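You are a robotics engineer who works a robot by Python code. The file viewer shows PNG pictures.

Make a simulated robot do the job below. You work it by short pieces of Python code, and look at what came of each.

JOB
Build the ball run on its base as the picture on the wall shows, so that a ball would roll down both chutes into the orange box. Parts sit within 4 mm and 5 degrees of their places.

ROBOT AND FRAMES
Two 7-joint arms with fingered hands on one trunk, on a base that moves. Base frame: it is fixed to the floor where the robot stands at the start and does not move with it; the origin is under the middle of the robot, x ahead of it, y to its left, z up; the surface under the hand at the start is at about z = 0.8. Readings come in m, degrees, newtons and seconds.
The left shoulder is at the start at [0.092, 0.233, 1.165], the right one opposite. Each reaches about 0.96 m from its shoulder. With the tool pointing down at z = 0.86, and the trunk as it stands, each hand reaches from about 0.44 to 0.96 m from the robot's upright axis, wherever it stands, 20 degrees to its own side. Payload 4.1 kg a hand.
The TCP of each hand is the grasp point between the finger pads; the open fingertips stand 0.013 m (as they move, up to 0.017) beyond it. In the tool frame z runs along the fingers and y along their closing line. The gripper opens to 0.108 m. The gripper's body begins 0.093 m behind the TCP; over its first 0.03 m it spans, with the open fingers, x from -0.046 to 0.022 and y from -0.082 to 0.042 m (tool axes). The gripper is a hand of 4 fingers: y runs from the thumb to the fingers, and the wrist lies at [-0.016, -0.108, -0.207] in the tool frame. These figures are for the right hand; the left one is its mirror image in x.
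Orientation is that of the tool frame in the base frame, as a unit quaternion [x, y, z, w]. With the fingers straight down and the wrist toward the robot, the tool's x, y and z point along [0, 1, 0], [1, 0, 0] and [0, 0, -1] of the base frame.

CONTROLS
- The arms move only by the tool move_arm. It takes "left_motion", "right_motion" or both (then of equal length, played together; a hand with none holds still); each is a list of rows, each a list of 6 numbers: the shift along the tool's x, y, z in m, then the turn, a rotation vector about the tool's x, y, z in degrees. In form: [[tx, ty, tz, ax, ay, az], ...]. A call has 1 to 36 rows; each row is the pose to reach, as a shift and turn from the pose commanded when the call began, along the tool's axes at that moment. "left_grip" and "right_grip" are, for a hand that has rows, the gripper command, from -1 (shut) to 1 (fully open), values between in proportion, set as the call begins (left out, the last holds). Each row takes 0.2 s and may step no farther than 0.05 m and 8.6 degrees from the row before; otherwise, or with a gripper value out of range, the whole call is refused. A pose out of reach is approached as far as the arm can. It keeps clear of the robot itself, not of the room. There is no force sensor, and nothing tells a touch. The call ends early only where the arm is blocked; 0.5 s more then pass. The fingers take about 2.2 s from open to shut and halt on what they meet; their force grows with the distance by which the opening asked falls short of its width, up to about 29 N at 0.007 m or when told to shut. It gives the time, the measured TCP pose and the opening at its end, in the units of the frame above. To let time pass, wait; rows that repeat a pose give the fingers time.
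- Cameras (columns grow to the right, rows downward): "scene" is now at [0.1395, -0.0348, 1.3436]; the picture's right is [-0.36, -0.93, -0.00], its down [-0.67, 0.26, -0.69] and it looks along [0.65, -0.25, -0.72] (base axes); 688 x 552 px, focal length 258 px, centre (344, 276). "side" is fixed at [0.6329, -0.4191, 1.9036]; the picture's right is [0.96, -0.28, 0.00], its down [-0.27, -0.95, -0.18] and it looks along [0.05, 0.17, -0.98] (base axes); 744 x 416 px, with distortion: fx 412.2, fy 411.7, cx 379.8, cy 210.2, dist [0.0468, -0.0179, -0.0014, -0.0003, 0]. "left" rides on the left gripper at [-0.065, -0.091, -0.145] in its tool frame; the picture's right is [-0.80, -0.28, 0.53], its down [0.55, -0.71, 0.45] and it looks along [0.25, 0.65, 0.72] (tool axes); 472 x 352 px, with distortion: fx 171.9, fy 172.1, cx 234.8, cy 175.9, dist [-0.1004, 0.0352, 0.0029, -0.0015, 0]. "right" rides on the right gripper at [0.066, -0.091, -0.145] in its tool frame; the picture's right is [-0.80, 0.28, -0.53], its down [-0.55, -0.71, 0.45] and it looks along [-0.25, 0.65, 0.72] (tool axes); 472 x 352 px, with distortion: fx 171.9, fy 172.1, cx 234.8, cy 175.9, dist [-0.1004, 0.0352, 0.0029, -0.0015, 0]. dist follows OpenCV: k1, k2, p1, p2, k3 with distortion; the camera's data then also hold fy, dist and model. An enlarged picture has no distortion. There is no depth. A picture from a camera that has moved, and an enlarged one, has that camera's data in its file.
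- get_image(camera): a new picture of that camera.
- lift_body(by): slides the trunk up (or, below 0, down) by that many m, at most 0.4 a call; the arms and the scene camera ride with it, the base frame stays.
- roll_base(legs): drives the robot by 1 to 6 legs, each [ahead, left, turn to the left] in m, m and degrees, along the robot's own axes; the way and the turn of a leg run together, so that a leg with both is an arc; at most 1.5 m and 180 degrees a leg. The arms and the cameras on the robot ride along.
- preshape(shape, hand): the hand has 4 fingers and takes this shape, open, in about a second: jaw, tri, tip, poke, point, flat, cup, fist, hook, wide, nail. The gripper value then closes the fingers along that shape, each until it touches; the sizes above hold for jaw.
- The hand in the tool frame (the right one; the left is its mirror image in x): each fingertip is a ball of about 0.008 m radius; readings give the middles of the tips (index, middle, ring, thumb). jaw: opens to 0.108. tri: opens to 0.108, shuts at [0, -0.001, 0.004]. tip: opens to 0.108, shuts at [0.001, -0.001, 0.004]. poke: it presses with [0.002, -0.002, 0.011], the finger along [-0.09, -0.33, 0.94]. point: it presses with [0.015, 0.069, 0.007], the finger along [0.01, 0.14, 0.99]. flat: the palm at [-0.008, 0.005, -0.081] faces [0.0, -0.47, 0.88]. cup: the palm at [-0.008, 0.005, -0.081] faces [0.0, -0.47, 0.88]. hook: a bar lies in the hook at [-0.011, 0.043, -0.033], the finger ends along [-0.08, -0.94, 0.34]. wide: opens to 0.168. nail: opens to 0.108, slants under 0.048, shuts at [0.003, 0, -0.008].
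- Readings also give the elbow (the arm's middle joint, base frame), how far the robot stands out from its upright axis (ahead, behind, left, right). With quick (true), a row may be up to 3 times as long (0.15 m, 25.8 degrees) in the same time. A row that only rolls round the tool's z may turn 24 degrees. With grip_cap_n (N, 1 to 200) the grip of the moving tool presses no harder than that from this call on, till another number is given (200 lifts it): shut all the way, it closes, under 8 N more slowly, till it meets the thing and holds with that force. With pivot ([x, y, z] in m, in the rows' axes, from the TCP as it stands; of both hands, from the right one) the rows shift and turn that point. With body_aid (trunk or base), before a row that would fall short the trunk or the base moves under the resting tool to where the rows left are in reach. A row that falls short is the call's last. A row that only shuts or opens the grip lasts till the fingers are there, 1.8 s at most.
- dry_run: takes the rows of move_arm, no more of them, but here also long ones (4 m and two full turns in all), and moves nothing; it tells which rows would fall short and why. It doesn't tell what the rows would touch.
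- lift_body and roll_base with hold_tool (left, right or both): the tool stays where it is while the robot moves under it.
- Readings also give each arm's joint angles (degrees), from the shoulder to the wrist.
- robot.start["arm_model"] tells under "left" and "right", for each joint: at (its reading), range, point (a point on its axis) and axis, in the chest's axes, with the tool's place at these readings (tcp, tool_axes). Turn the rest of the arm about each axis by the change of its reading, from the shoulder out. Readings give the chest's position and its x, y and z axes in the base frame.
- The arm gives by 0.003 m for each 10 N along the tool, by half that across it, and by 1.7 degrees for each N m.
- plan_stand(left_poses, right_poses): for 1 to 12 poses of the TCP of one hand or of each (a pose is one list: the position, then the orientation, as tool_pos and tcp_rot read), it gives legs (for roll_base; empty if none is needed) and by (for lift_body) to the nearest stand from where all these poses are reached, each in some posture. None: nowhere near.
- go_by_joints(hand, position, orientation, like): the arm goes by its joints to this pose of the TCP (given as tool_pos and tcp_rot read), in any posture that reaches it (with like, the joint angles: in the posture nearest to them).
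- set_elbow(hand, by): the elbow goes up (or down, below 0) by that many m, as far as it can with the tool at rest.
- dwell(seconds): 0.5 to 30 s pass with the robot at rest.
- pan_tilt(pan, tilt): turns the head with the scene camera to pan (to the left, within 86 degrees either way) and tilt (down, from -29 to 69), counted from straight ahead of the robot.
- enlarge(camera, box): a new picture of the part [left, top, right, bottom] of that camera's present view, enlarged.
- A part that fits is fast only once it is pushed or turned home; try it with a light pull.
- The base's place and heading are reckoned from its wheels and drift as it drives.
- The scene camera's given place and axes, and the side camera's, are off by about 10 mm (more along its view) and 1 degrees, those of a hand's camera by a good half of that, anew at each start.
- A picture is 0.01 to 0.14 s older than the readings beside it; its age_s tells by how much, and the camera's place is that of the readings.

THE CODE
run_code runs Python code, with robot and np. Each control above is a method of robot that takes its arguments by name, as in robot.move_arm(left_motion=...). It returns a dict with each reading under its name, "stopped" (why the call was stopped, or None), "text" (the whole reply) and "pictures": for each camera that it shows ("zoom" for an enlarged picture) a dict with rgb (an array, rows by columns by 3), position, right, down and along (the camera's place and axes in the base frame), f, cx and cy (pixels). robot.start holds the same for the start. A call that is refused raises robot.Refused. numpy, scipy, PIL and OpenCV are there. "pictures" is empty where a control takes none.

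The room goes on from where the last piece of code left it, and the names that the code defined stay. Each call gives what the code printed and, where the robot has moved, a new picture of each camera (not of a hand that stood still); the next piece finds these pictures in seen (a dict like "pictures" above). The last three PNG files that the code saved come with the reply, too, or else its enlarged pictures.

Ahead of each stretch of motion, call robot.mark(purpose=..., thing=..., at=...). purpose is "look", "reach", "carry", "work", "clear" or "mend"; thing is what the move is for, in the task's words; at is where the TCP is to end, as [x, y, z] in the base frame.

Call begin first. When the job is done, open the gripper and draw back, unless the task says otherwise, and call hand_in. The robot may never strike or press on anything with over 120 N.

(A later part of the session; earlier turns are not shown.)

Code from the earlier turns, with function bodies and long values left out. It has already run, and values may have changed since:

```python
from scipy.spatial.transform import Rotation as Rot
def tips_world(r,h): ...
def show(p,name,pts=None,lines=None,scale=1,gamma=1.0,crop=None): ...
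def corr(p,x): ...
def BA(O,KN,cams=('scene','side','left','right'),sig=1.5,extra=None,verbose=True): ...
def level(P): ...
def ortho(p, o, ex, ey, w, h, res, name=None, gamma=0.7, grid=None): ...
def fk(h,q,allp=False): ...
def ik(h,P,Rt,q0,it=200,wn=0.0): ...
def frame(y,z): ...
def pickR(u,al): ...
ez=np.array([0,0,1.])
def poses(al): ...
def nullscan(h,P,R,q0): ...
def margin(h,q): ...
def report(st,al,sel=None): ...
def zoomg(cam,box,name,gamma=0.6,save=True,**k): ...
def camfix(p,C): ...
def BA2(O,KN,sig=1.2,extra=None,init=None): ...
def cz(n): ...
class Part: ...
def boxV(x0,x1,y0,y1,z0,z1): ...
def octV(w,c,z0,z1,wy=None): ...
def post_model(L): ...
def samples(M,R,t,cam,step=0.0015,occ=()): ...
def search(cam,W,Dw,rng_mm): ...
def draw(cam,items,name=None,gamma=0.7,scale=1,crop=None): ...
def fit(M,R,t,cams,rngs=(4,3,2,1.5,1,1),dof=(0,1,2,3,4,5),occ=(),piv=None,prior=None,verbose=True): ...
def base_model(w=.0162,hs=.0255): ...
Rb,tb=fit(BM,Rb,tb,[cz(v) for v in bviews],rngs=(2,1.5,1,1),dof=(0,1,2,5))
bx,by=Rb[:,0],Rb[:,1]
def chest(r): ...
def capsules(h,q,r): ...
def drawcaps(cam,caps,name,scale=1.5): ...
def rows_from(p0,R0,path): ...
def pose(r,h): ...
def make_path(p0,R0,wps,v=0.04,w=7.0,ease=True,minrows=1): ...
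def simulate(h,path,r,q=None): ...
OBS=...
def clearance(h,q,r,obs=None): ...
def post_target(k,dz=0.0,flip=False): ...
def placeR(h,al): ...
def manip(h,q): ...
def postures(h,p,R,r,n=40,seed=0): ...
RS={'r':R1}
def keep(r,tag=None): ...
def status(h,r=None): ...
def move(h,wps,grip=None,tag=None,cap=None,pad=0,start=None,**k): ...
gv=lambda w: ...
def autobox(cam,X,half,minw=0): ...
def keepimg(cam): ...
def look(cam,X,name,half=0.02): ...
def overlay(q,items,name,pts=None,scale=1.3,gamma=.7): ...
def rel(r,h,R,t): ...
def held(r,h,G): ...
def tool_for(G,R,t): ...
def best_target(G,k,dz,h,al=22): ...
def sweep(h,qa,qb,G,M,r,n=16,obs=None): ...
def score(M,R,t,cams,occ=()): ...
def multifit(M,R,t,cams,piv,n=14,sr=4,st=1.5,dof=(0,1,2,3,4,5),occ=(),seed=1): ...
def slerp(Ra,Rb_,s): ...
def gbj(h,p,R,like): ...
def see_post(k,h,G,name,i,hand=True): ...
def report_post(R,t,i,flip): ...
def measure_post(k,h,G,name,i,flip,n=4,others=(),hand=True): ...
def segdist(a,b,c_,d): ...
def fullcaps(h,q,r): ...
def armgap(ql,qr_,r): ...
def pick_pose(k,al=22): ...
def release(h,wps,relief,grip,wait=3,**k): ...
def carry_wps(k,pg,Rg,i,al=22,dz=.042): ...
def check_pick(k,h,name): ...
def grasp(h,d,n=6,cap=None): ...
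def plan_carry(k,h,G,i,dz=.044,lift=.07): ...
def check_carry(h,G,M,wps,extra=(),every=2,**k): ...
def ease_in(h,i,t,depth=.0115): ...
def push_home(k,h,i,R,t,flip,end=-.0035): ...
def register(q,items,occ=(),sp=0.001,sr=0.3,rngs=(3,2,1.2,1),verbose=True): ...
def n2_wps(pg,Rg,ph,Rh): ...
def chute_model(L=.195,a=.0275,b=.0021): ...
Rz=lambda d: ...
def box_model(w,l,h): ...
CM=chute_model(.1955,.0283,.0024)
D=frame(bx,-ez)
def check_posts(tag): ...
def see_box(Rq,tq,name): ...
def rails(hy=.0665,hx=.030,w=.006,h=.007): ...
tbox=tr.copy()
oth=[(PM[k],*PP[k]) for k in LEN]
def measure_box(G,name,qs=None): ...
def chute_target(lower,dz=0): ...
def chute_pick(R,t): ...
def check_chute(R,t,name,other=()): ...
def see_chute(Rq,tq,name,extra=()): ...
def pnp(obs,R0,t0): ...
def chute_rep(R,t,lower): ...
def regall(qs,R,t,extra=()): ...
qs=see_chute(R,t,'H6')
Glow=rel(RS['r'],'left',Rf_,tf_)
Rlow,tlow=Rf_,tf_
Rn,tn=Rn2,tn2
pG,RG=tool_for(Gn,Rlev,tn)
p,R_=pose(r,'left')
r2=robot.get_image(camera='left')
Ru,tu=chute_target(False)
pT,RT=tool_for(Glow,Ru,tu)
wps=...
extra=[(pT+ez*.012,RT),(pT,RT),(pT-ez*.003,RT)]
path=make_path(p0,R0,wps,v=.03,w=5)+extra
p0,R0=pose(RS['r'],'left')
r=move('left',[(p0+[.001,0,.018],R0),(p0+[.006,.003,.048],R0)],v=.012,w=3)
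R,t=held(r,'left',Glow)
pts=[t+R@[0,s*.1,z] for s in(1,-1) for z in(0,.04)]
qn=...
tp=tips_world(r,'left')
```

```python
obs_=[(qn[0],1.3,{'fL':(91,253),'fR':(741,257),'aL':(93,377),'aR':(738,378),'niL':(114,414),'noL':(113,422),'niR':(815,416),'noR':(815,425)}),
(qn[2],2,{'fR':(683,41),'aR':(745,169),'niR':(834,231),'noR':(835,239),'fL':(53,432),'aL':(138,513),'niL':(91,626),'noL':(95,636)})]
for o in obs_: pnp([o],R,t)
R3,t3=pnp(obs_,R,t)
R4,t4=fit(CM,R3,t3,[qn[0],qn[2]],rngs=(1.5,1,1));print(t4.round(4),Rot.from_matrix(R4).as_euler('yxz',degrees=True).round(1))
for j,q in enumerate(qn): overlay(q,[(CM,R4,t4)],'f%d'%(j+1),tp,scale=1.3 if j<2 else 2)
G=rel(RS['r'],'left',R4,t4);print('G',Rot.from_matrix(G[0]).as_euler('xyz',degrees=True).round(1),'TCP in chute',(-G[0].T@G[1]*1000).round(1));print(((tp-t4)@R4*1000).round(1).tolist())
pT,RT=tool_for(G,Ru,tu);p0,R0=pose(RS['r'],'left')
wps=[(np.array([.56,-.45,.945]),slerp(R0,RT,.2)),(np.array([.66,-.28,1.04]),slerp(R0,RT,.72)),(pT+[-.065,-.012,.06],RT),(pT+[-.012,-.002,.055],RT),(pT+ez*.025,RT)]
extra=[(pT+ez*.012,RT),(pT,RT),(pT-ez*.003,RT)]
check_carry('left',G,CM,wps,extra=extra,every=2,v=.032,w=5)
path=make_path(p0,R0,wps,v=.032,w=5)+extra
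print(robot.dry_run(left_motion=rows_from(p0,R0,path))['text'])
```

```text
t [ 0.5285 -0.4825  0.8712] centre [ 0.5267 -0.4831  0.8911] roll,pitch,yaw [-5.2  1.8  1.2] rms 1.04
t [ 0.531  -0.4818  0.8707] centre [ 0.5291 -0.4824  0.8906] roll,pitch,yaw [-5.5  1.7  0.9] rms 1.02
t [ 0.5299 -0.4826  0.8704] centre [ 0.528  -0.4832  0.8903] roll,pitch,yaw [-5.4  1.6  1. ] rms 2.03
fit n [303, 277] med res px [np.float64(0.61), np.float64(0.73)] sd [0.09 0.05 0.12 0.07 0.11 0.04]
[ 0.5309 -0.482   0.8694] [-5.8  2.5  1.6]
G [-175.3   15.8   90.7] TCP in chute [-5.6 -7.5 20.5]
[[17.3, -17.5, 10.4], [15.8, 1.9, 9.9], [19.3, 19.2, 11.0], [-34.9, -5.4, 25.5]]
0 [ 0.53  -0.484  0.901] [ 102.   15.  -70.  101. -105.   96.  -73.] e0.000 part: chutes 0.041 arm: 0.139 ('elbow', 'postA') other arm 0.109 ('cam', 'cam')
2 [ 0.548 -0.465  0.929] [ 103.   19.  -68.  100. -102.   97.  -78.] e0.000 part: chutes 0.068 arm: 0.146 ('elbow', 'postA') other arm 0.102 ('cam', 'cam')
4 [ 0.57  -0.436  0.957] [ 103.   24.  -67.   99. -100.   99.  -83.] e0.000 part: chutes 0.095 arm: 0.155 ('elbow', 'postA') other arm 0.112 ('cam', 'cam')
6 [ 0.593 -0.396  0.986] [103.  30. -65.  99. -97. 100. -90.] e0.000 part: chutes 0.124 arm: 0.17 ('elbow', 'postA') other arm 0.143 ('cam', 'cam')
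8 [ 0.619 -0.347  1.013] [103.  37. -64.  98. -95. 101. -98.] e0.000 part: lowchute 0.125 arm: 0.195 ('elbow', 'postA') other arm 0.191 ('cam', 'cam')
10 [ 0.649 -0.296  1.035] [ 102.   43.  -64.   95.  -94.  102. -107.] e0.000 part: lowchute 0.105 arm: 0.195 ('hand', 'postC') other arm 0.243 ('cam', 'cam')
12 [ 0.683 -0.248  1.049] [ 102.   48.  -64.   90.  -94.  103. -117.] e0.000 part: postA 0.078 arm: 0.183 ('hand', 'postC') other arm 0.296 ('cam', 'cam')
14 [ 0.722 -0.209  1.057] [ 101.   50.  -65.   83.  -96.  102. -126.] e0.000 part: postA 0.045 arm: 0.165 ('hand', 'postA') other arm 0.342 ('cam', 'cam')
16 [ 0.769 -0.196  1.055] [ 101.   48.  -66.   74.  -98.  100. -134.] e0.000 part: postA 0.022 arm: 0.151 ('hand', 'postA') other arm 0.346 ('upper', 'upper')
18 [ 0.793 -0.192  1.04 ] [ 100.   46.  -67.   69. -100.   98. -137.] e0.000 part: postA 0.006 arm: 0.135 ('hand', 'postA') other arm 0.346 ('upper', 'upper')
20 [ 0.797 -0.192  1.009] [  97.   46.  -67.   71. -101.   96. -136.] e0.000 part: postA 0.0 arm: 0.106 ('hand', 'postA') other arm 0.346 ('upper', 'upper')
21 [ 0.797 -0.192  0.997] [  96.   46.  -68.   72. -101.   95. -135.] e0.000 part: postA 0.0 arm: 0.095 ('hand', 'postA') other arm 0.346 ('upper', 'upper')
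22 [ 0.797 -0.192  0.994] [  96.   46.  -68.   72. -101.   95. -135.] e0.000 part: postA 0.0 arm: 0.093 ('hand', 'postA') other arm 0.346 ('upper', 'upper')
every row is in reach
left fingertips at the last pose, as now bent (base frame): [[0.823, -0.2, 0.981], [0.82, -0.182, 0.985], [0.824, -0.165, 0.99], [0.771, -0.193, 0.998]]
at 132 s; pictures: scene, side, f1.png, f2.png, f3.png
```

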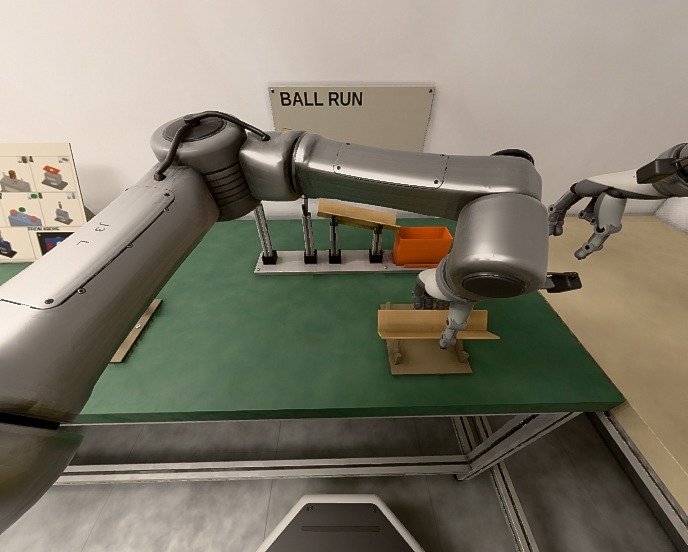

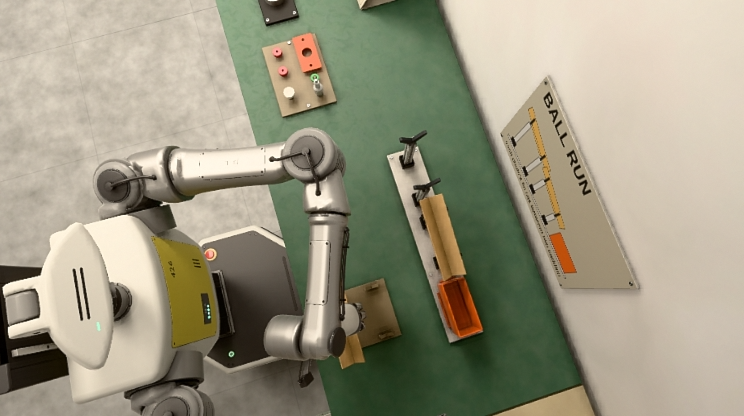

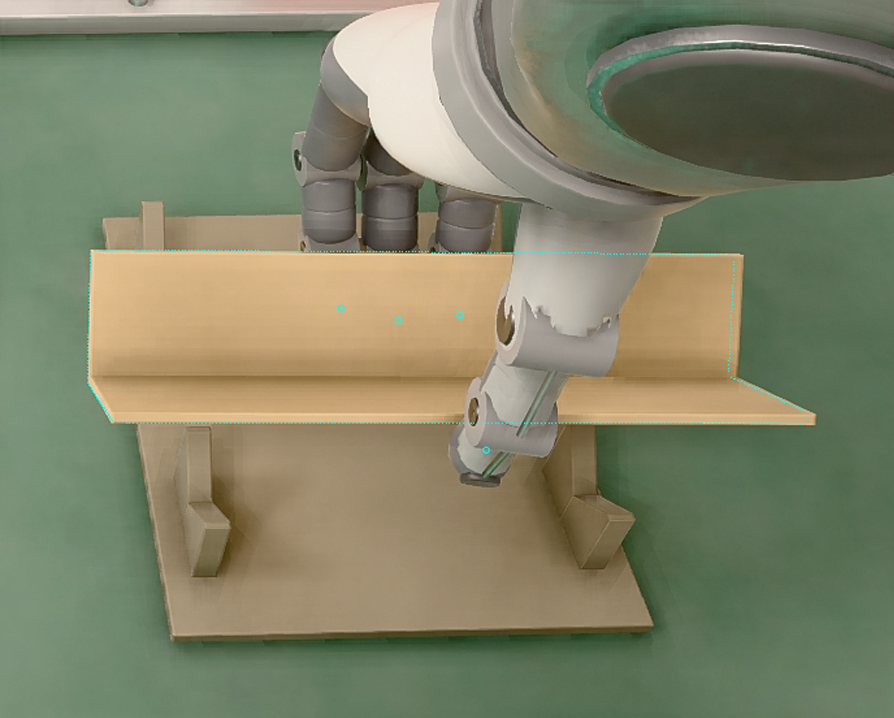

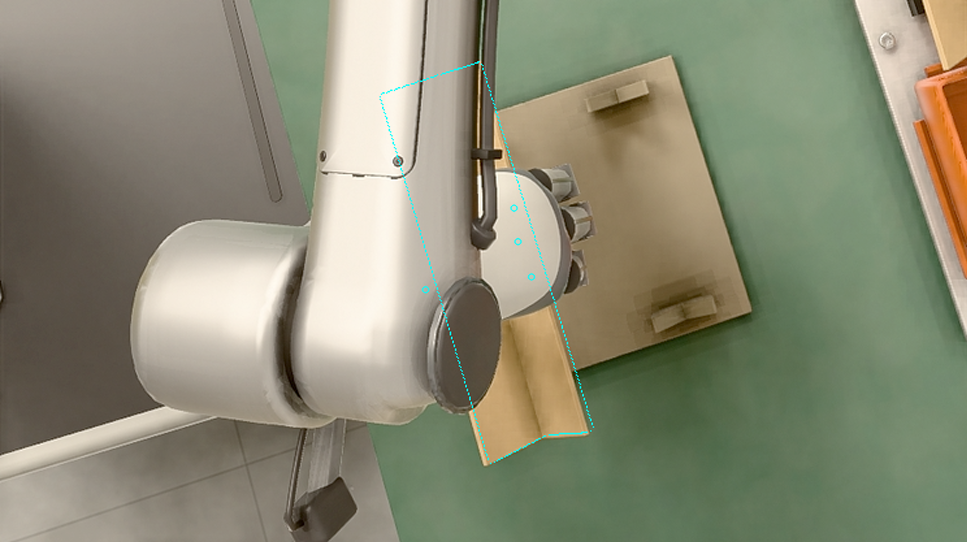

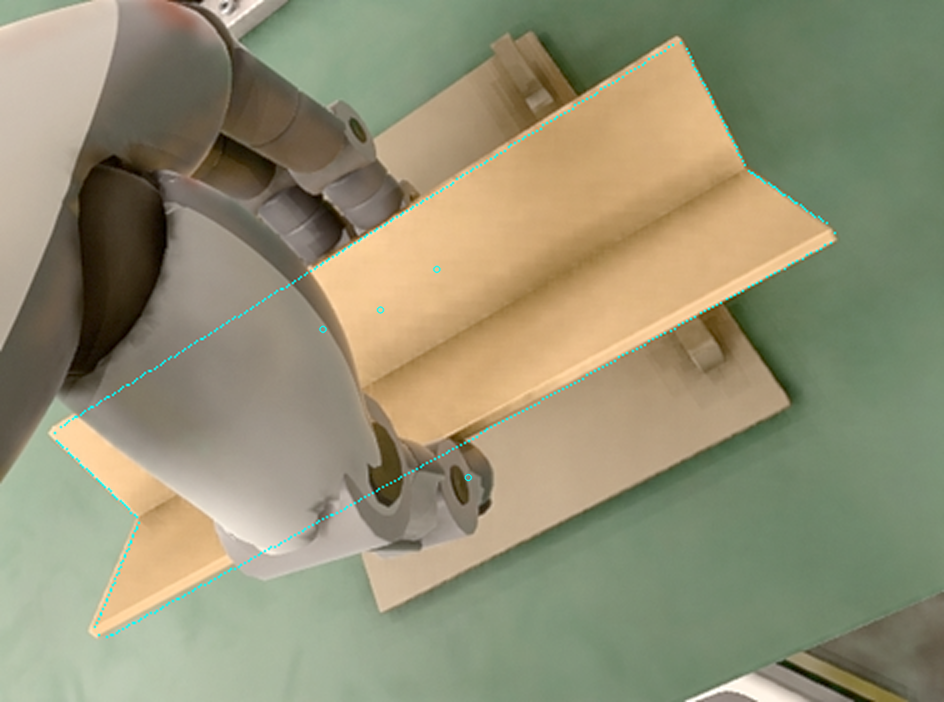

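```python
R3,t3=pnp([obs_[1]],R,t);G=rel(RS['r'],'left',R3,t3)
pT,RT=tool_for(G,Ru,tu);p0,R0=pose(RS['r'],'left')
wps=[(np.array([.56,-.45,.945]),slerp(R0,RT,.2)),(np.array([.66,-.28,1.04]),slerp(R0,RT,.72)),(pT+[-.065,-.012,.06],RT),(pT+[-.012,-.002,.055],RT),(pT+ez*.025,RT)]
robot.mark(purpose='carry',thing='second chute to the two high saddles',at=pT.round(4).tolist())
r=move('left',wps,v=.032,w=5)
R,t=held(r,'left',G);chute_rep(R,t,False)
qs=see_chute(R,t,'U1');tp=tips_world(r,'left')
for j,k in enumerate((0,2,3)): overlay(qs[k],[(CM,R,t),(CM,Rlow,tlow)]+oth,'f%d'%(j+1),tp,scale=1.3 if k<2 else 2)
```

```text
t [ 0.531  -0.4818  0.8707] centre [ 0.5291 -0.4824  0.8906] roll,pitch,yaw [-5.5  1.7  0.9] rms 1.02
rows 20 err mm [ 4.1 -0.4  0.6] deg [-0.06  0.35 -0.3 ]
left pos [0.8012, -0.1924, 1.0215] rot [0.676, 0.72, -0.044, -0.151] gap 0.0361 q [99.9, 46.0, -70.1, 70.5, -99.2, 95.6, -135.5] chest [0.1216, -0.3177, 1.0504] t 136.7
   tips [[-0.0094, 0.0249, 0.0042], [0.01, 0.0234, 0.0036], [0.0271, 0.0262, 0.0002], [0.002, -0.0296, 0.0031]]
off (bx,by,z) mm [ 4.  -0.5 25.5] rot about (bx,by,z) [-0.1  0.4 -0.3] at upper saddle [ 4.4 -0.5 25.5] at lower [ 3.7 -0.6 25.6]
Traceback (most recent call last):
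  File "code116", line 7, in <module>
    qs=see_chute(R,t,'U1');tp=tips_world(r,'left')
  File "code97", line 8, in see_chute
    return [look('scene',pts,name+'_scene',.025),look('side',pts,name+'_side',.04),look('left',[tq+Rq@[0,-.1,.02],tq+Rq@[0,.1,.02]]+list(extra),name+'_l',.035),look('right',pts,name+'_r',.03)]
                                                                                                                                                                ~~~~^^^^^^^^^^^^^^^^^^^^^^^^^^^
  File "code36", line 14, in look
    zoomg(cam,autobox(cam,X,half),name,save=False);return cz(name)
    ~~~~~^^^^^^^^^^^^^^^^^^^^^^^^^^^^^^^^^^^^^^^^^
  File "code20", line 4, in zoomg
    r=robot.enlarge(camera=cam,box=[int(b) for b in box])
Refused: the box must be [left, top, right, bottom]
at 137 s; pictures: scene, left, side, 467_zoom.png, 469_zoom.png, 471_zoom.png
```

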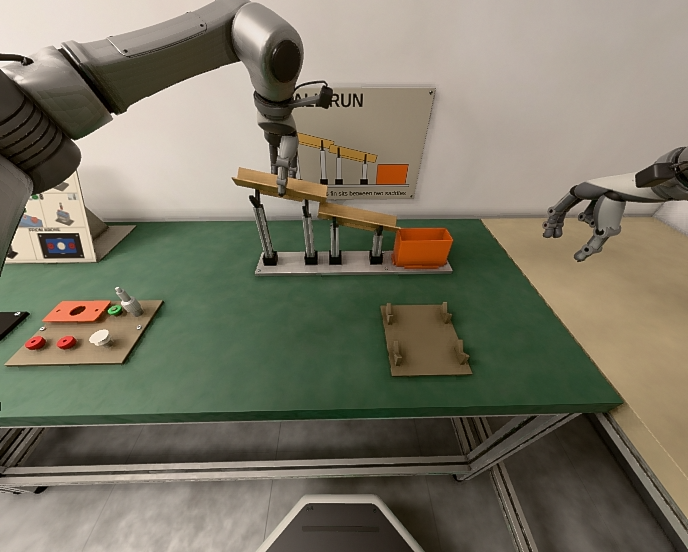

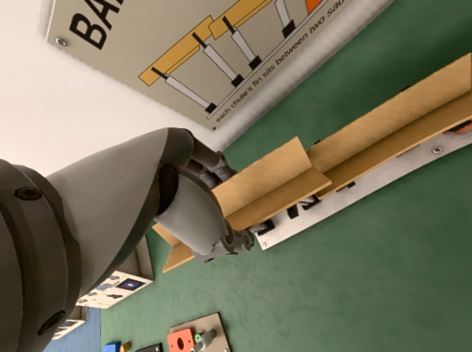

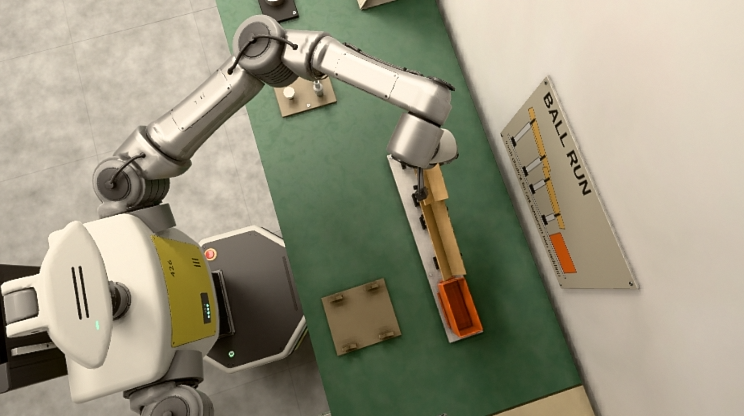

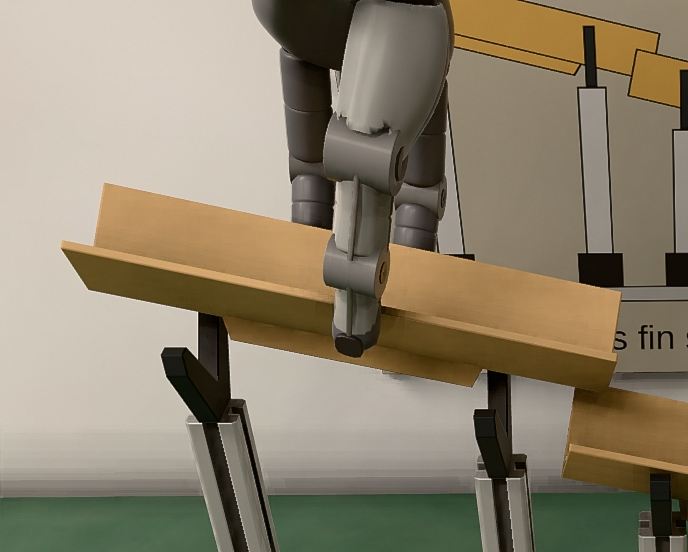

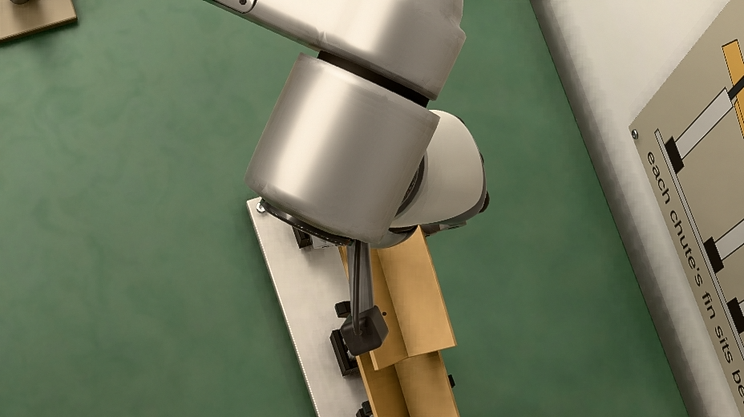

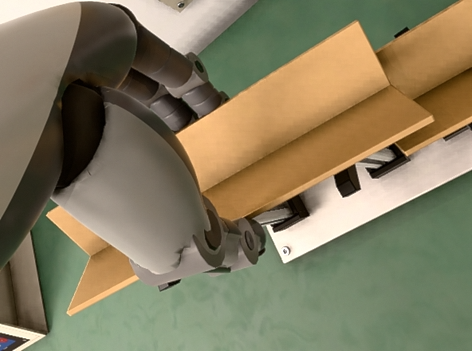

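```python
def see3(R,t,name):
    pts=[t+R@[0,s*.1,z] for s in(1,-1) for z in(-.03,.04)]
    return [look('scene',pts,name+'_scene',.025),look('side',pts,name+'_side',.04),look('left',[t+R@[0,-.1,.02],t+R@[0,.1,.02]],name+'_l',.035)]
qs=see3(R,t,'U1');LC=[(CM,Rlow,tlow)]
qr=regall(qs,R,t,extra=LC)
for cams in ([qr[0]],[qr[2]],[qr[0],qr[1]],[qr[0],qr[2]],qr):
    Rf_,tf_=multifit(CM,R,t,cams,[0,0,.02],n=5,sr=1,st=1.5,occ=oth);chute_rep(Rf_,tf_,False)
fin=CM[2].V@Rf_.T+tf_
for j,q in enumerate(qr): overlay(q,[(CM,Rf_,tf_)]+LC+oth,'f%d'%(j+1),fin[[4,5,10,11]],scale=1.3 if j<2 else 2)
```

```text
reg scene [ 0.   0.1 -0.2] [-0.   -0.01 -0.02] n 644 med 0.3
reg side [ 0.   0.  -0.1] [-0.02 -0.03 -0.02] n 491 med 0.75
reg left [2.2 1.3 1.5] [ 0.05 -0.1   0.09] n 496 med 0.01
scores [0.85, 0.85, 0.85, 0.78, 0.78]
fit n [448] med res px [np.float64(0.16)] sd [0.29 0.08 0.13 0.06 0.05 0.12]
off (bx,by,z) mm [ 4.2 -3.3 24.7] rot about (bx,by,z) [ 0.2 -1.3  0.1] at upper saddle [ 3.9 -3.3 24.9] at lower [ 4.6 -3.2 24.6]
scores [0.64, 0.64, 0.64, 0.64, 0.64]
fit n [298] med res px [np.float64(0.27)] sd [0.16 0.08 0.2  0.16 0.28 0.06]
off (bx,by,z) mm [ 3.2 -3.1 25. ] rot about (bx,by,z) [-0.2 -0.4 -0.2] at upper saddle [ 3.3 -3.1 24.8] at lower [ 3.1 -3.2 25.1]
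scores [0.63, 0.63, 0.63, 0.54, 0.54]
fit n [450, 223] med res px [np.float64(0.34), np.float64(0.49)] sd [0.09 0.06 0.04 0.03 0.05 0.06]
off (bx,by,z) mm [ 3.3 -3.4 25.2] rot about (bx,by,z) [-0.  -1.2 -0.3] at upper saddle [ 3.3 -3.4 25.1] at lower [ 3.2 -3.4 25.2]
scores [0.75, 0.75, 0.75, 0.6, 0.6]
fit n [451, 300] med res px [np.float64(0.17), np.float64(0.26)] sd [0.04 0.04 0.03 0.02 0.04 0.03]
off (bx,by,z) mm [ 3.7 -3.3 25. ] rot about (bx,by,z) [-0.1 -1.1 -0.3] at upper saddle [ 3.7 -3.3 24.9] at lower [ 3.6 -3.3 25. ]
scores [0.62, 0.62, 0.62, 0.51, 0.51]
fit n [450, 227, 300] med res px [np.float64(0.16), np.float64(0.5), np.float64(0.27)] sd [0.04 0.04 0.03 0.02 0.04 0.03]
off (bx,by,z) mm [ 3.6 -3.3 25. ] rot about (bx,by,z) [-0.1 -1.1 -0.4] at upper saddle [ 3.7 -3.2 25. ] at lower [ 3.5 -3.3 25.1]
at 137 s; pictures: f1.png, f2.png, f3.png
```

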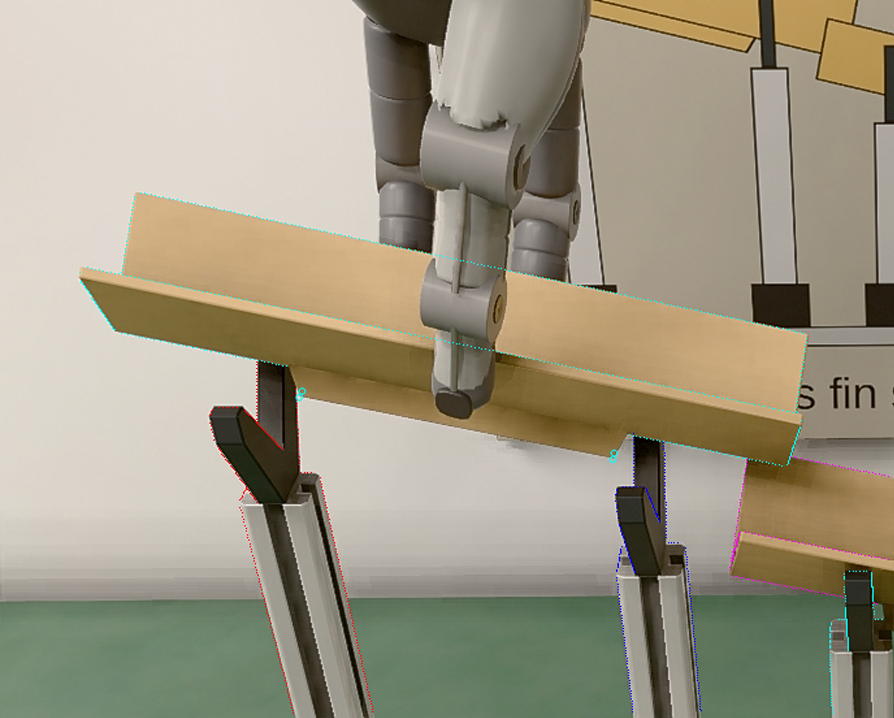

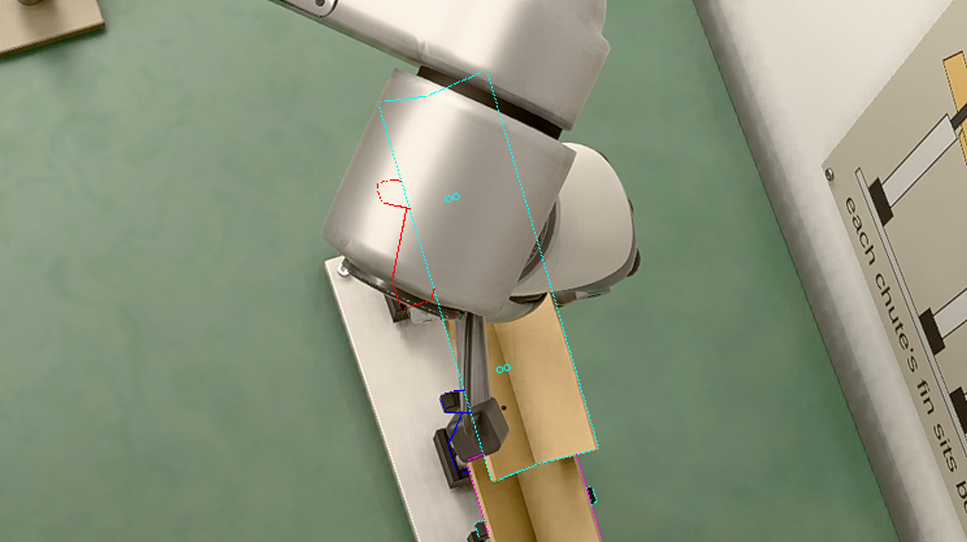

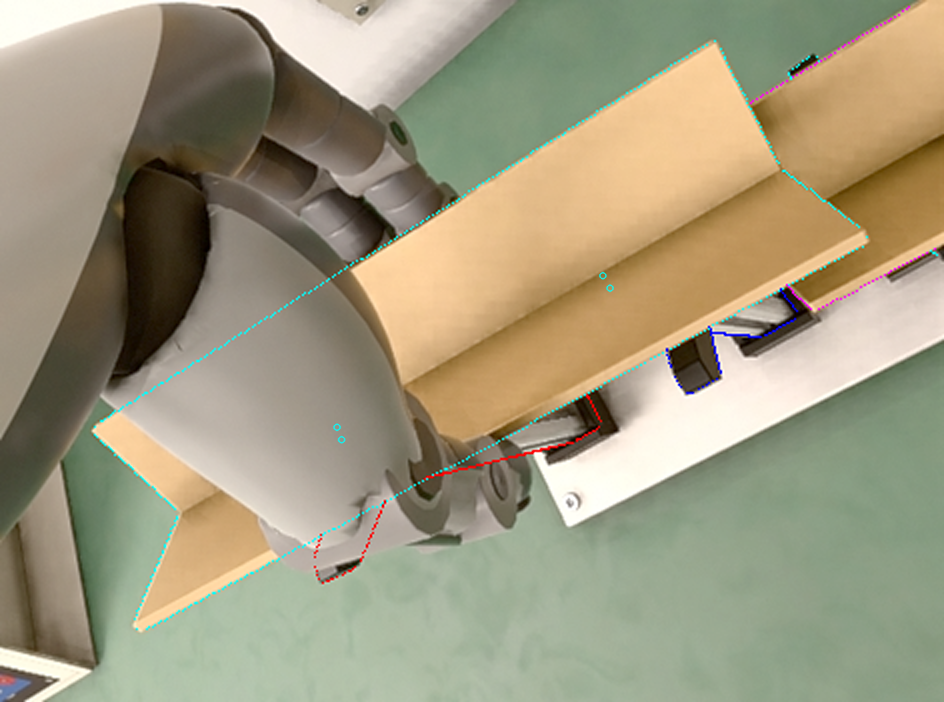

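```python
G=rel(RS['r'],'left',Rf_,tf_)
Ru,tu=chute_target(False,-.0003);pT,RT=tool_for(G,Ru,tu)
robot.mark(purpose='carry',thing='second chute into the two high saddles',at=pT.round(4).tolist())
r=move('left',[(pT+ez*.013,RT),(pT,RT)],v=.007,w=3)
R,t=held(r,'left',G);chute_rep(R,t,False)
qs=see3(R,t,'U2');qr=regall(qs,R,t,extra=LC)
Rf_,tf_=multifit(CM,R,t,qr,[0,0,.02],n=5,sr=1,st=1.5,occ=oth+LC);chute_rep(Rf_,tf_,False)
fin=CM[2].V@Rf_.T+tf_
for j,q in enumerate(qr): overlay(q,[(CM,Rf_,tf_)]+LC,'f%d'%(j+1),fin[[4,5,10,11]],scale=1.3 if j<2 else 2)
```

```text
rows 5 err mm [-2.4 -2.5 -1.4] deg [ 0.17 -0.19  0.17]
left pos [0.7955, -0.1918, 0.9949] rot [0.672, 0.722, -0.049, -0.158] gap 0.0362 q [97.9, 46.3, -70.7, 72.4, -99.4, 94.8, -133.8] chest [0.1213, -0.3179, 1.0504] t 138.2
   tips [[-0.0086, 0.0247, 0.004], [0.01, 0.0234, 0.0036], [0.0271, 0.0262, 0.0002], [0.002, -0.0296, 0.0031]]
off (bx,by,z) mm [-2.5 -2.4 -1.6] rot about (bx,by,z) [ 0.2 -0.2  0.2] at upper saddle [-2.7 -2.4 -1.5] at lower [-2.3 -2.4 -1.8]
reg scene [-0.1  0.1 -0.4] [-0.   -0.02 -0.04] n 674 med 0.41
reg side [ 0.   0.  -0.1] [-0.03 -0.03 -0.02] n 450 med 0.75
reg left [0.1 0.4 1.1] [ 0.16 -0.1   0.05] n 369 med 0.1
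scores [0.5, 0.5, 0.5, 0.5, 0.5]
fit n [385, 234, 293] med res px [np.float64(0.35), np.float64(0.75), np.float64(0.76)] sd [0.06 0.05 0.04 0.03 0.05 0.05]
off (bx,by,z) mm [ 0.9 -0.9 -2.1] rot about (bx,by,z) [ 0.2 -4.2 -0.8] at upper saddle [ 0.7 -0.9 -2. ] at lower [ 1.1 -0.9 -2.3]
at 138 s; pictures: scene, left, side, f1.png, f2.png, f3.png
```

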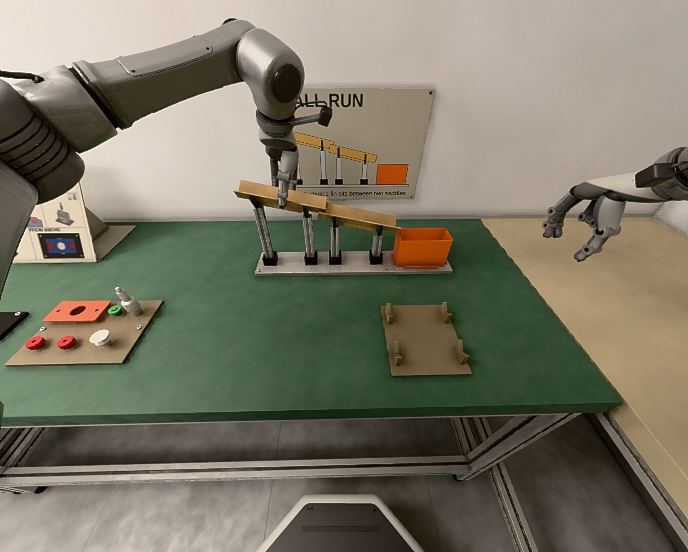

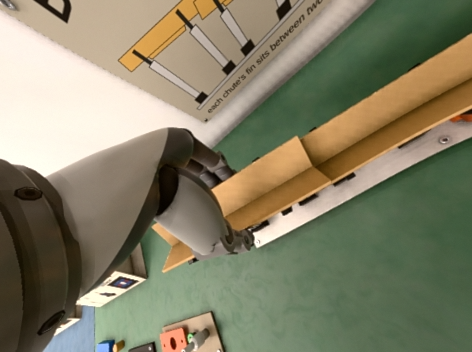

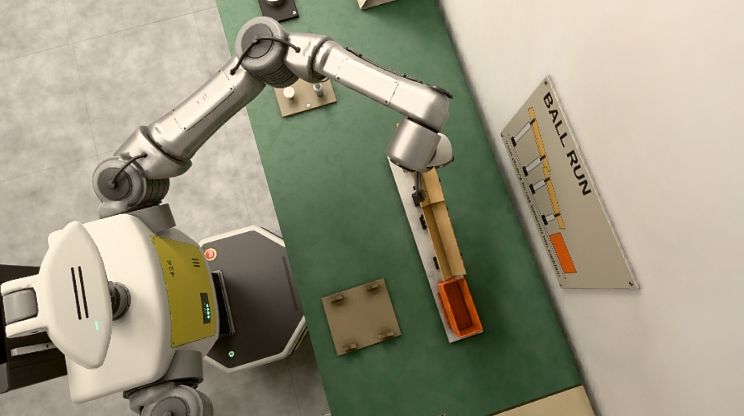

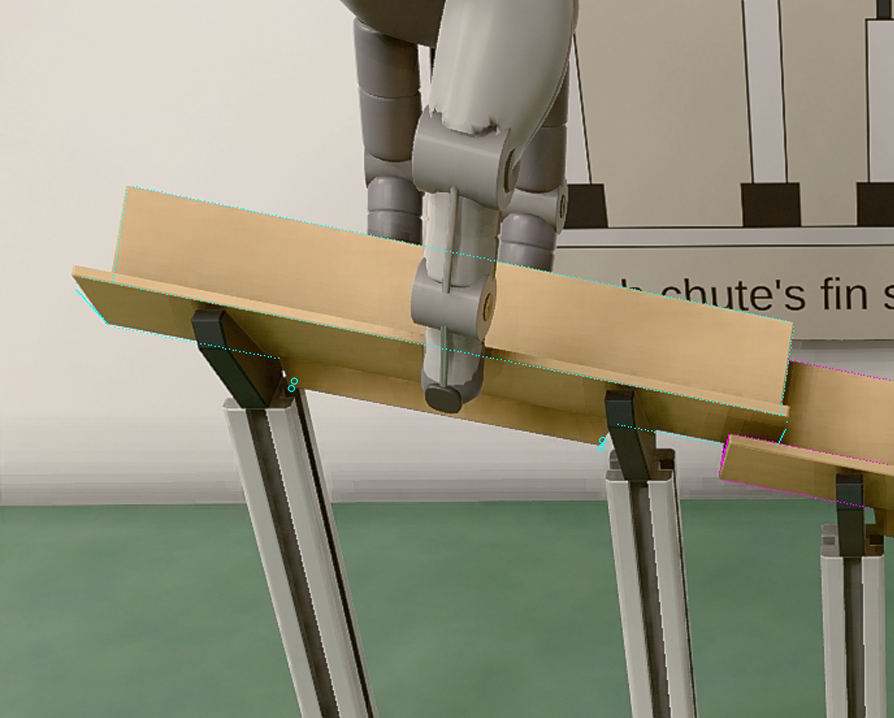

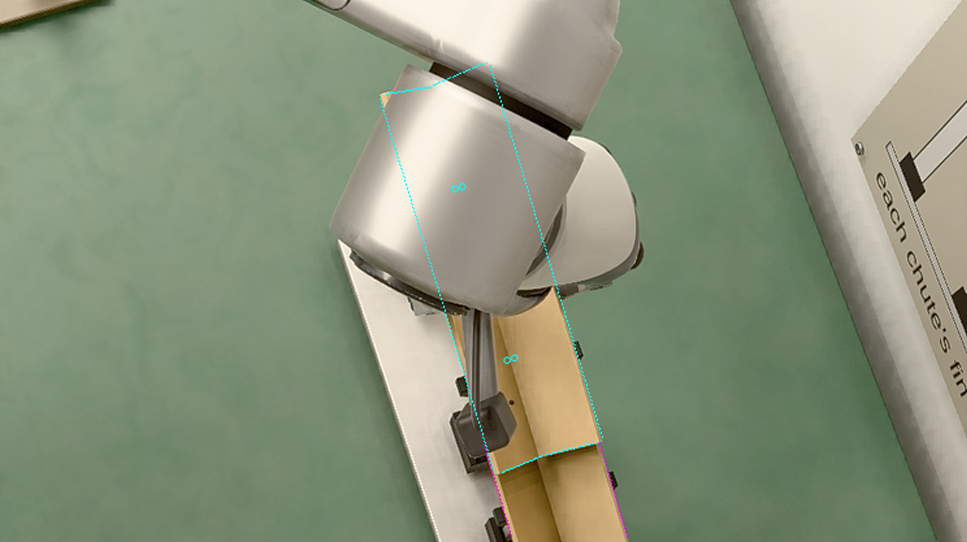

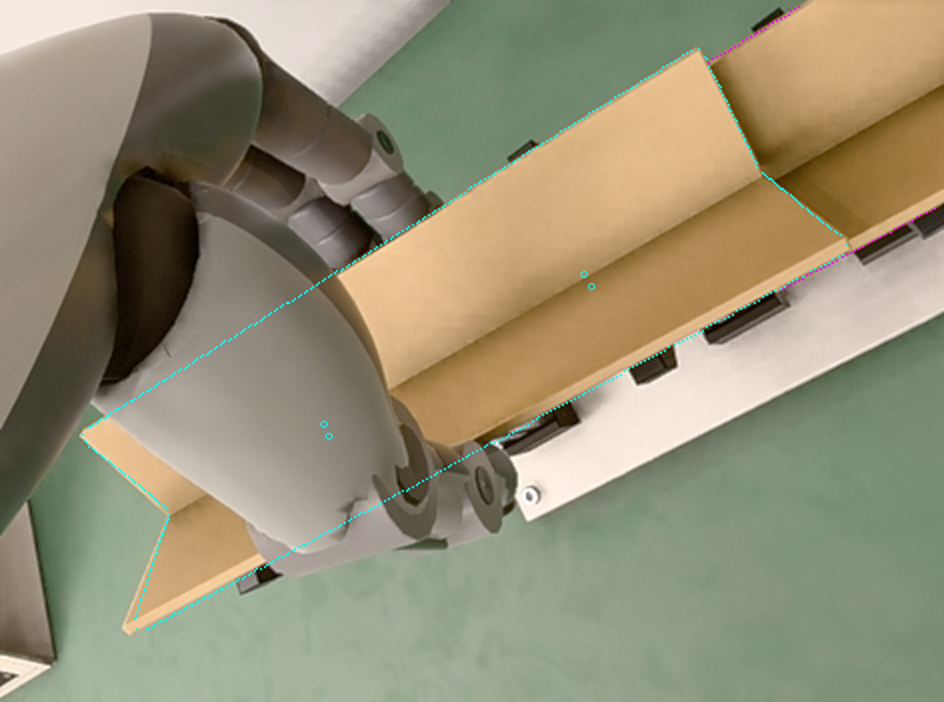

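```python
Ru,tu=chute_target(False)
for cams in ([qr[0]],[qr[0],qr[1]],qr):
    Rup,tup=fit(CM,Ru,tu-by*.001,cams,rngs=(2,1.5,1,1),occ=oth+LC);chute_rep(Rup,tup,False);print(round(score(CM,Rup,tup,cams,oth+LC),2))
overlay(qr[0],[(CM,Rup,tup)]+LC,'f1',scale=1.3)
show(look('scene',[tup+Rup@[0,.055,0]],'za',.02),'f2');show(look('scene',[tup+Rup@[0,-.055,0]],'zb',.02),'f3')
p0,R0=pose(RS['r'],'left');print('tips',((tips_world(RS['r'],'left')-tup)@Rup*1000).round(1).tolist())
w_=.096;tips=np.array([[-.009,w_/2+.007,.004],[.01,w_/2+.008,.004],[.028,w_/2+.008,0],[.004,-w_/2-.008,.002]]);print(((tips@R0.T+p0-tup)@Rup*1000).round(1).tolist())
wps=[(p0+[.004,-.004,.03],R0),(p0+[-.003,-.007,.062],R0),(np.array([.70,-.15,1.075]),slerp(R0,D,.5)),(np.array([.60,-.06,1.06]),D)]
path=make_path(p0,R0,wps,v=.035,w=6);r=RS['r']
for (p,R_),(q,e) in zip(path,simulate('left',path,r)):
    print(p.round(3),q.round(0),'e%.3f'%e,*clearance('left',q,r),*armgap(q,np.array(r['right_joint angles']),r))
print(robot.dry_run(left_motion=rows_from(p0,R0,path))['text'])
```

```text
fit n [392] med res px [np.float64(0.13)] sd [0.33 0.1  0.16 0.07 0.06 0.14]
off (bx,by,z) mm [-0.9 -1.  -0.7] rot about (bx,by,z) [ 0.3 -0.8  0.3] at upper saddle [-1.3 -1.  -0.5] at lower [-0.4 -0.9 -0.9]
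0.85
fit n [391, 241] med res px [np.float64(0.14), np.float64(0.51)] sd [0.09 0.06 0.05 0.04 0.05 0.07]
off (bx,by,z) mm [-1.6 -1.2 -0.4] rot about (bx,by,z) [ 0.1 -0.7 -0.1] at upper saddle [-1.7 -1.2 -0.3] at lower [-1.5 -1.2 -0.4]
0.63
fit n [392, 234, 294] med res px [np.float64(0.34), np.float64(0.75), np.float64(0.5)] sd [0.05 0.05 0.03 0.03 0.05 0.03]
off (bx,by,z) mm [-0.9 -1.  -0.7] rot about (bx,by,z) [ 0.1 -0.7 -0.1] at upper saddle [-1.  -1.  -0.6] at lower [-0.9 -1.  -0.7]
0.59
tips [[16.3, -15.8, 7.8], [14.7, 2.8, 7.4], [18.0, 20.1, 8.8], [-35.5, -5.3, 24.4]]
[[45.1, -16.0, -1.3], [45.7, 2.9, -2.8], [46.4, 21.1, -0.1], [-60.4, -3.3, 33.3]]
[ 0.799 -0.194  1.013] [  99.   45.  -71.   69.  -99.   96. -136.] e0.000 0.112 ('hand', 'postA') 0.346 ('upper', 'upper')
[ 0.798 -0.197  1.037] [ 101.   44.  -70.   67.  -98.   98. -137.] e0.000 0.135 ('hand', 'postA') 0.346 ('upper', 'upper')
[ 0.79  -0.199  1.059] [ 103.   45.  -69.   67.  -97.   99. -137.] e0.000 0.156 ('hand', 'postA') 0.345 ('upper', 'upper')
[ 0.768 -0.189  1.067] [ 103.   50.  -68.   76.  -97.   98. -133.] e0.000 0.16 ('hand', 'postA') 0.346 ('upper', 'upper')
[ 0.733 -0.171  1.073] [ 102.   56.  -66.   86.  -96.   98. -128.] e0.000 0.167 ('hand', 'postA') 0.346 ('upper', 'upper')
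[ 0.7   -0.15   1.075] [ 101.   63.  -64.   96.  -95.   97. -124.] e0.000 0.18 ('hand', 'postA') 0.346 ('upper', 'upper')
[ 0.673 -0.13   1.074] [  99.   68.  -62.  104.  -94.   95. -122.] e0.000 0.194 ('hand', 'postA') 0.346 ('upper', 'upper')
[ 0.649 -0.11   1.072] [  98.   74.  -60.  110.  -93.   93. -121.] e0.000 0.208 ('hand', 'postA') 0.346 ('upper', 'upper')
[ 0.629 -0.091  1.069] [  96.   79.  -59.  115.  -92.   91. -121.] e0.000 0.223 ('hand', 'postA') 0.346 ('upper', 'upper')
[ 0.612 -0.074  1.064] [  94.   84.  -57.  119.  -91.   88. -121.] e0.000 0.236 ('hand', 'postA') 0.346 ('upper', 'upper')
[ 0.6  -0.06  1.06] [  92.   89.  -56.  122.  -91.   86. -122.] e0.000 0.247 ('hand', 'postA') 0.347 ('upper', 'upper')
every row is in reach
left fingertips at the last pose, as now bent (base frame): [[0.626, -0.066, 1.055], [0.624, -0.047, 1.055], [0.627, -0.03, 1.059], [0.572, -0.057, 1.056]]
at 138 s; pictures: scene, side, f1.png, f2.png, f3.png
```

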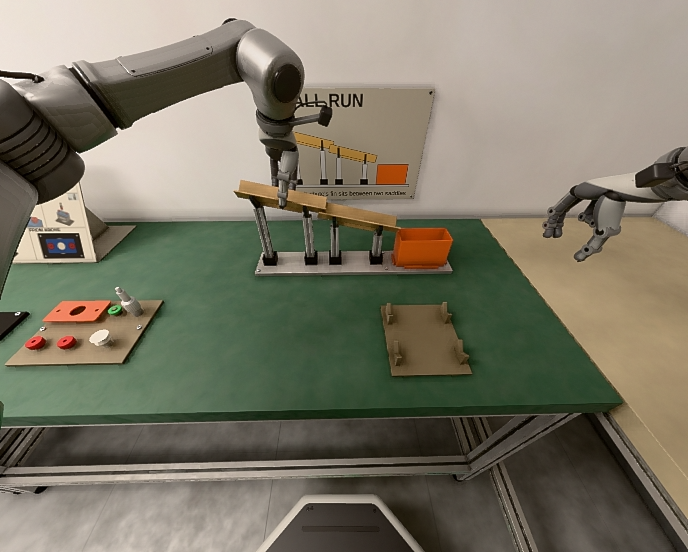

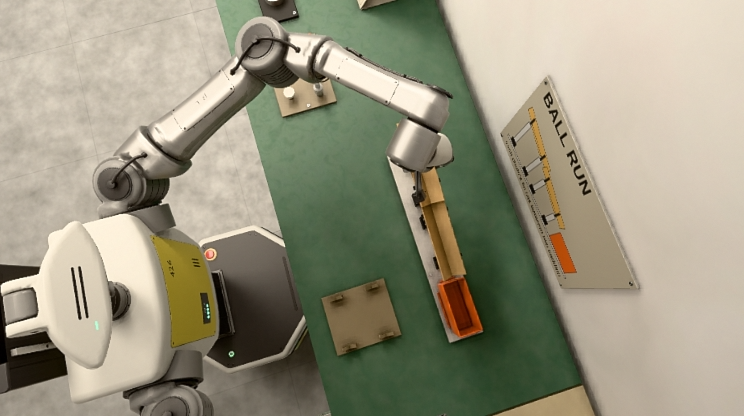

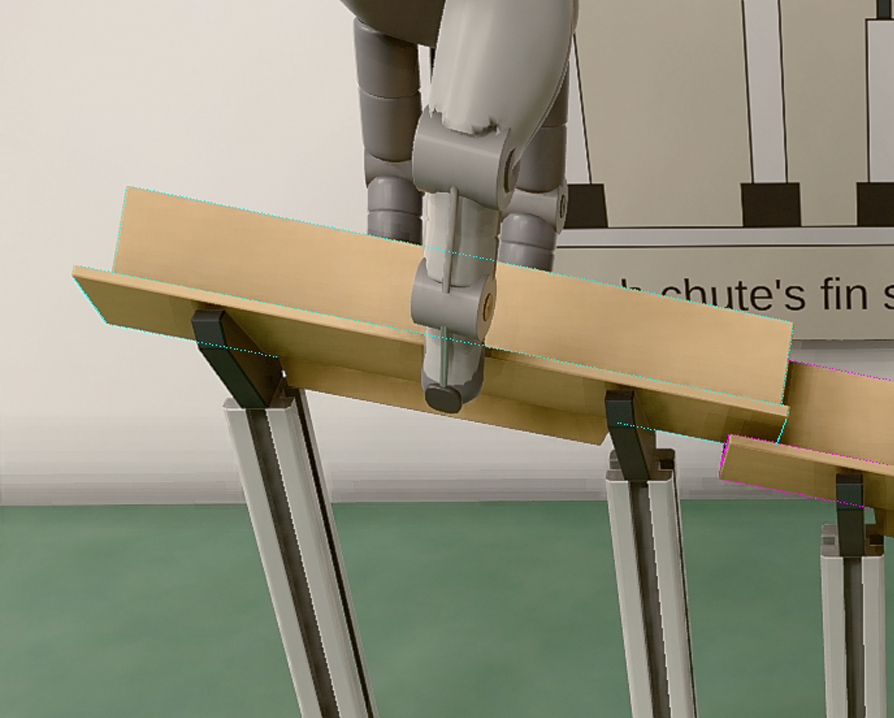

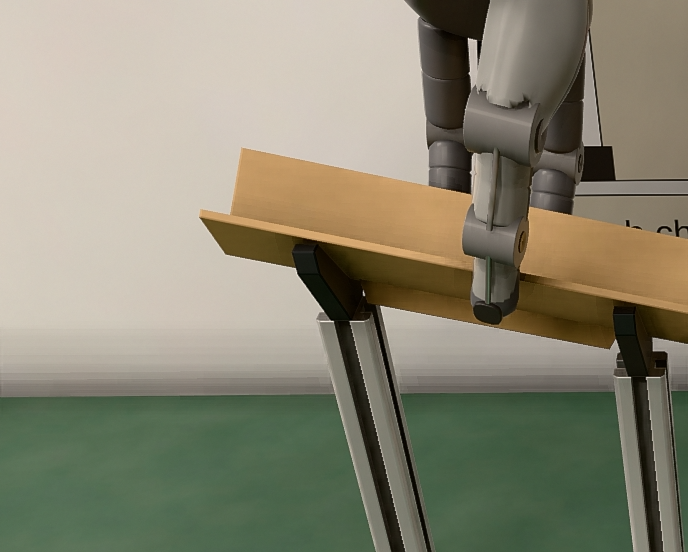

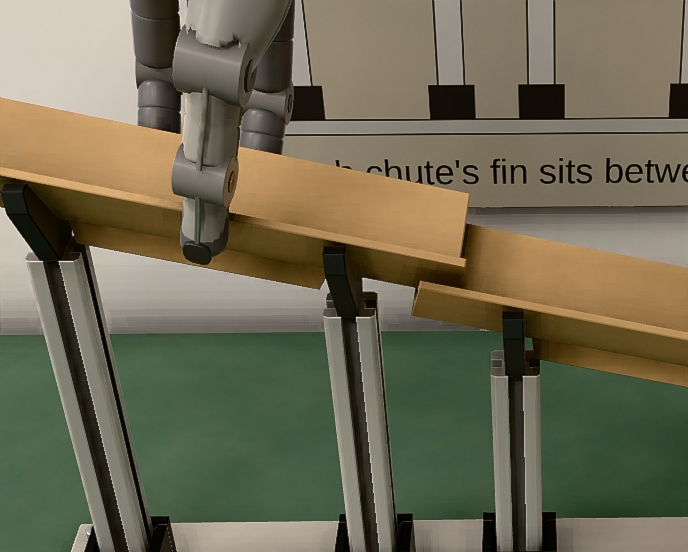

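```python
p0,R0=pose(RS['r'],'left');pE=np.array([.62,-.08,1.07])
robot.mark(purpose='clear',thing='upper chute',at=pE.tolist())
r=keep(robot.move_arm(left_motion=[[0,0,0,0,0,0]],left_grip=1));status('left')
tc=(tips_world(r,'left')-tup)@Rup*1000;print(tc.round(1).tolist())
if np.abs(tc[:,0]).min()>42:
    p0,R0=pose(r,'left')
    r=move('left',[(p0+[.004,-.004,.03],R0),(p0+[-.003,-.007,.064],R0),(np.array([.70,-.15,1.078]),slerp(R0,D,.55)),(pE,D)],v=.035,w=6)
    pts=[tup+Rup@[0,.1,.04],tup+Rup@[0,.1,0],tb,tbox-by*.07,tbox-by*.07+ez*.09]
    qa=look('scene',pts,'F_scene',.02);qb=look('side',pts,'F_side',.03)
    show(qa,'f1',scale=1.5);show(qb,'f2',scale=1.5)
```

```text
left pos [0.7955, -0.1918, 0.9946] rot [0.672, 0.722, -0.049, -0.158] gap 0.1058 q [97.8, 46.3, -70.7, 72.4, -99.4, 94.8, -133.8] chest [0.1214, -0.3179, 1.0504] t 140.2
   tips [[-0.0094, 0.0599, 0.0054], [0.0081, 0.0616, 0.0042], [0.0288, 0.0613, -0.0004], [0.0071, -0.0608, 0.0015]]
[[49.4, -16.6, -4.4], [51.0, 1.0, -4.9], [51.6, 21.9, -1.7], [-64.9, -0.3, 34.8]]
rows 10 err mm [ 0.9  2.6 -2.1] deg [-0.24  0.08 -0.08]
left pos [0.6209, -0.0774, 1.0679] rot [0.699, 0.715, -0.002, 0.001] gap 0.1057 q [93.7, 84.2, -56.3, 118.2, -91.8, 87.7, -121.3] chest [0.1199, -0.318, 1.0505] t 142.7
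   tips [[-0.0097, 0.0595, 0.0044], [0.0081, 0.0616, 0.0042], [0.0288, 0.0613, -0.0004], [0.0071, -0.0608, 0.0015]]
at 143 s; pictures: scene, left, side, f1.png, f2.png
```

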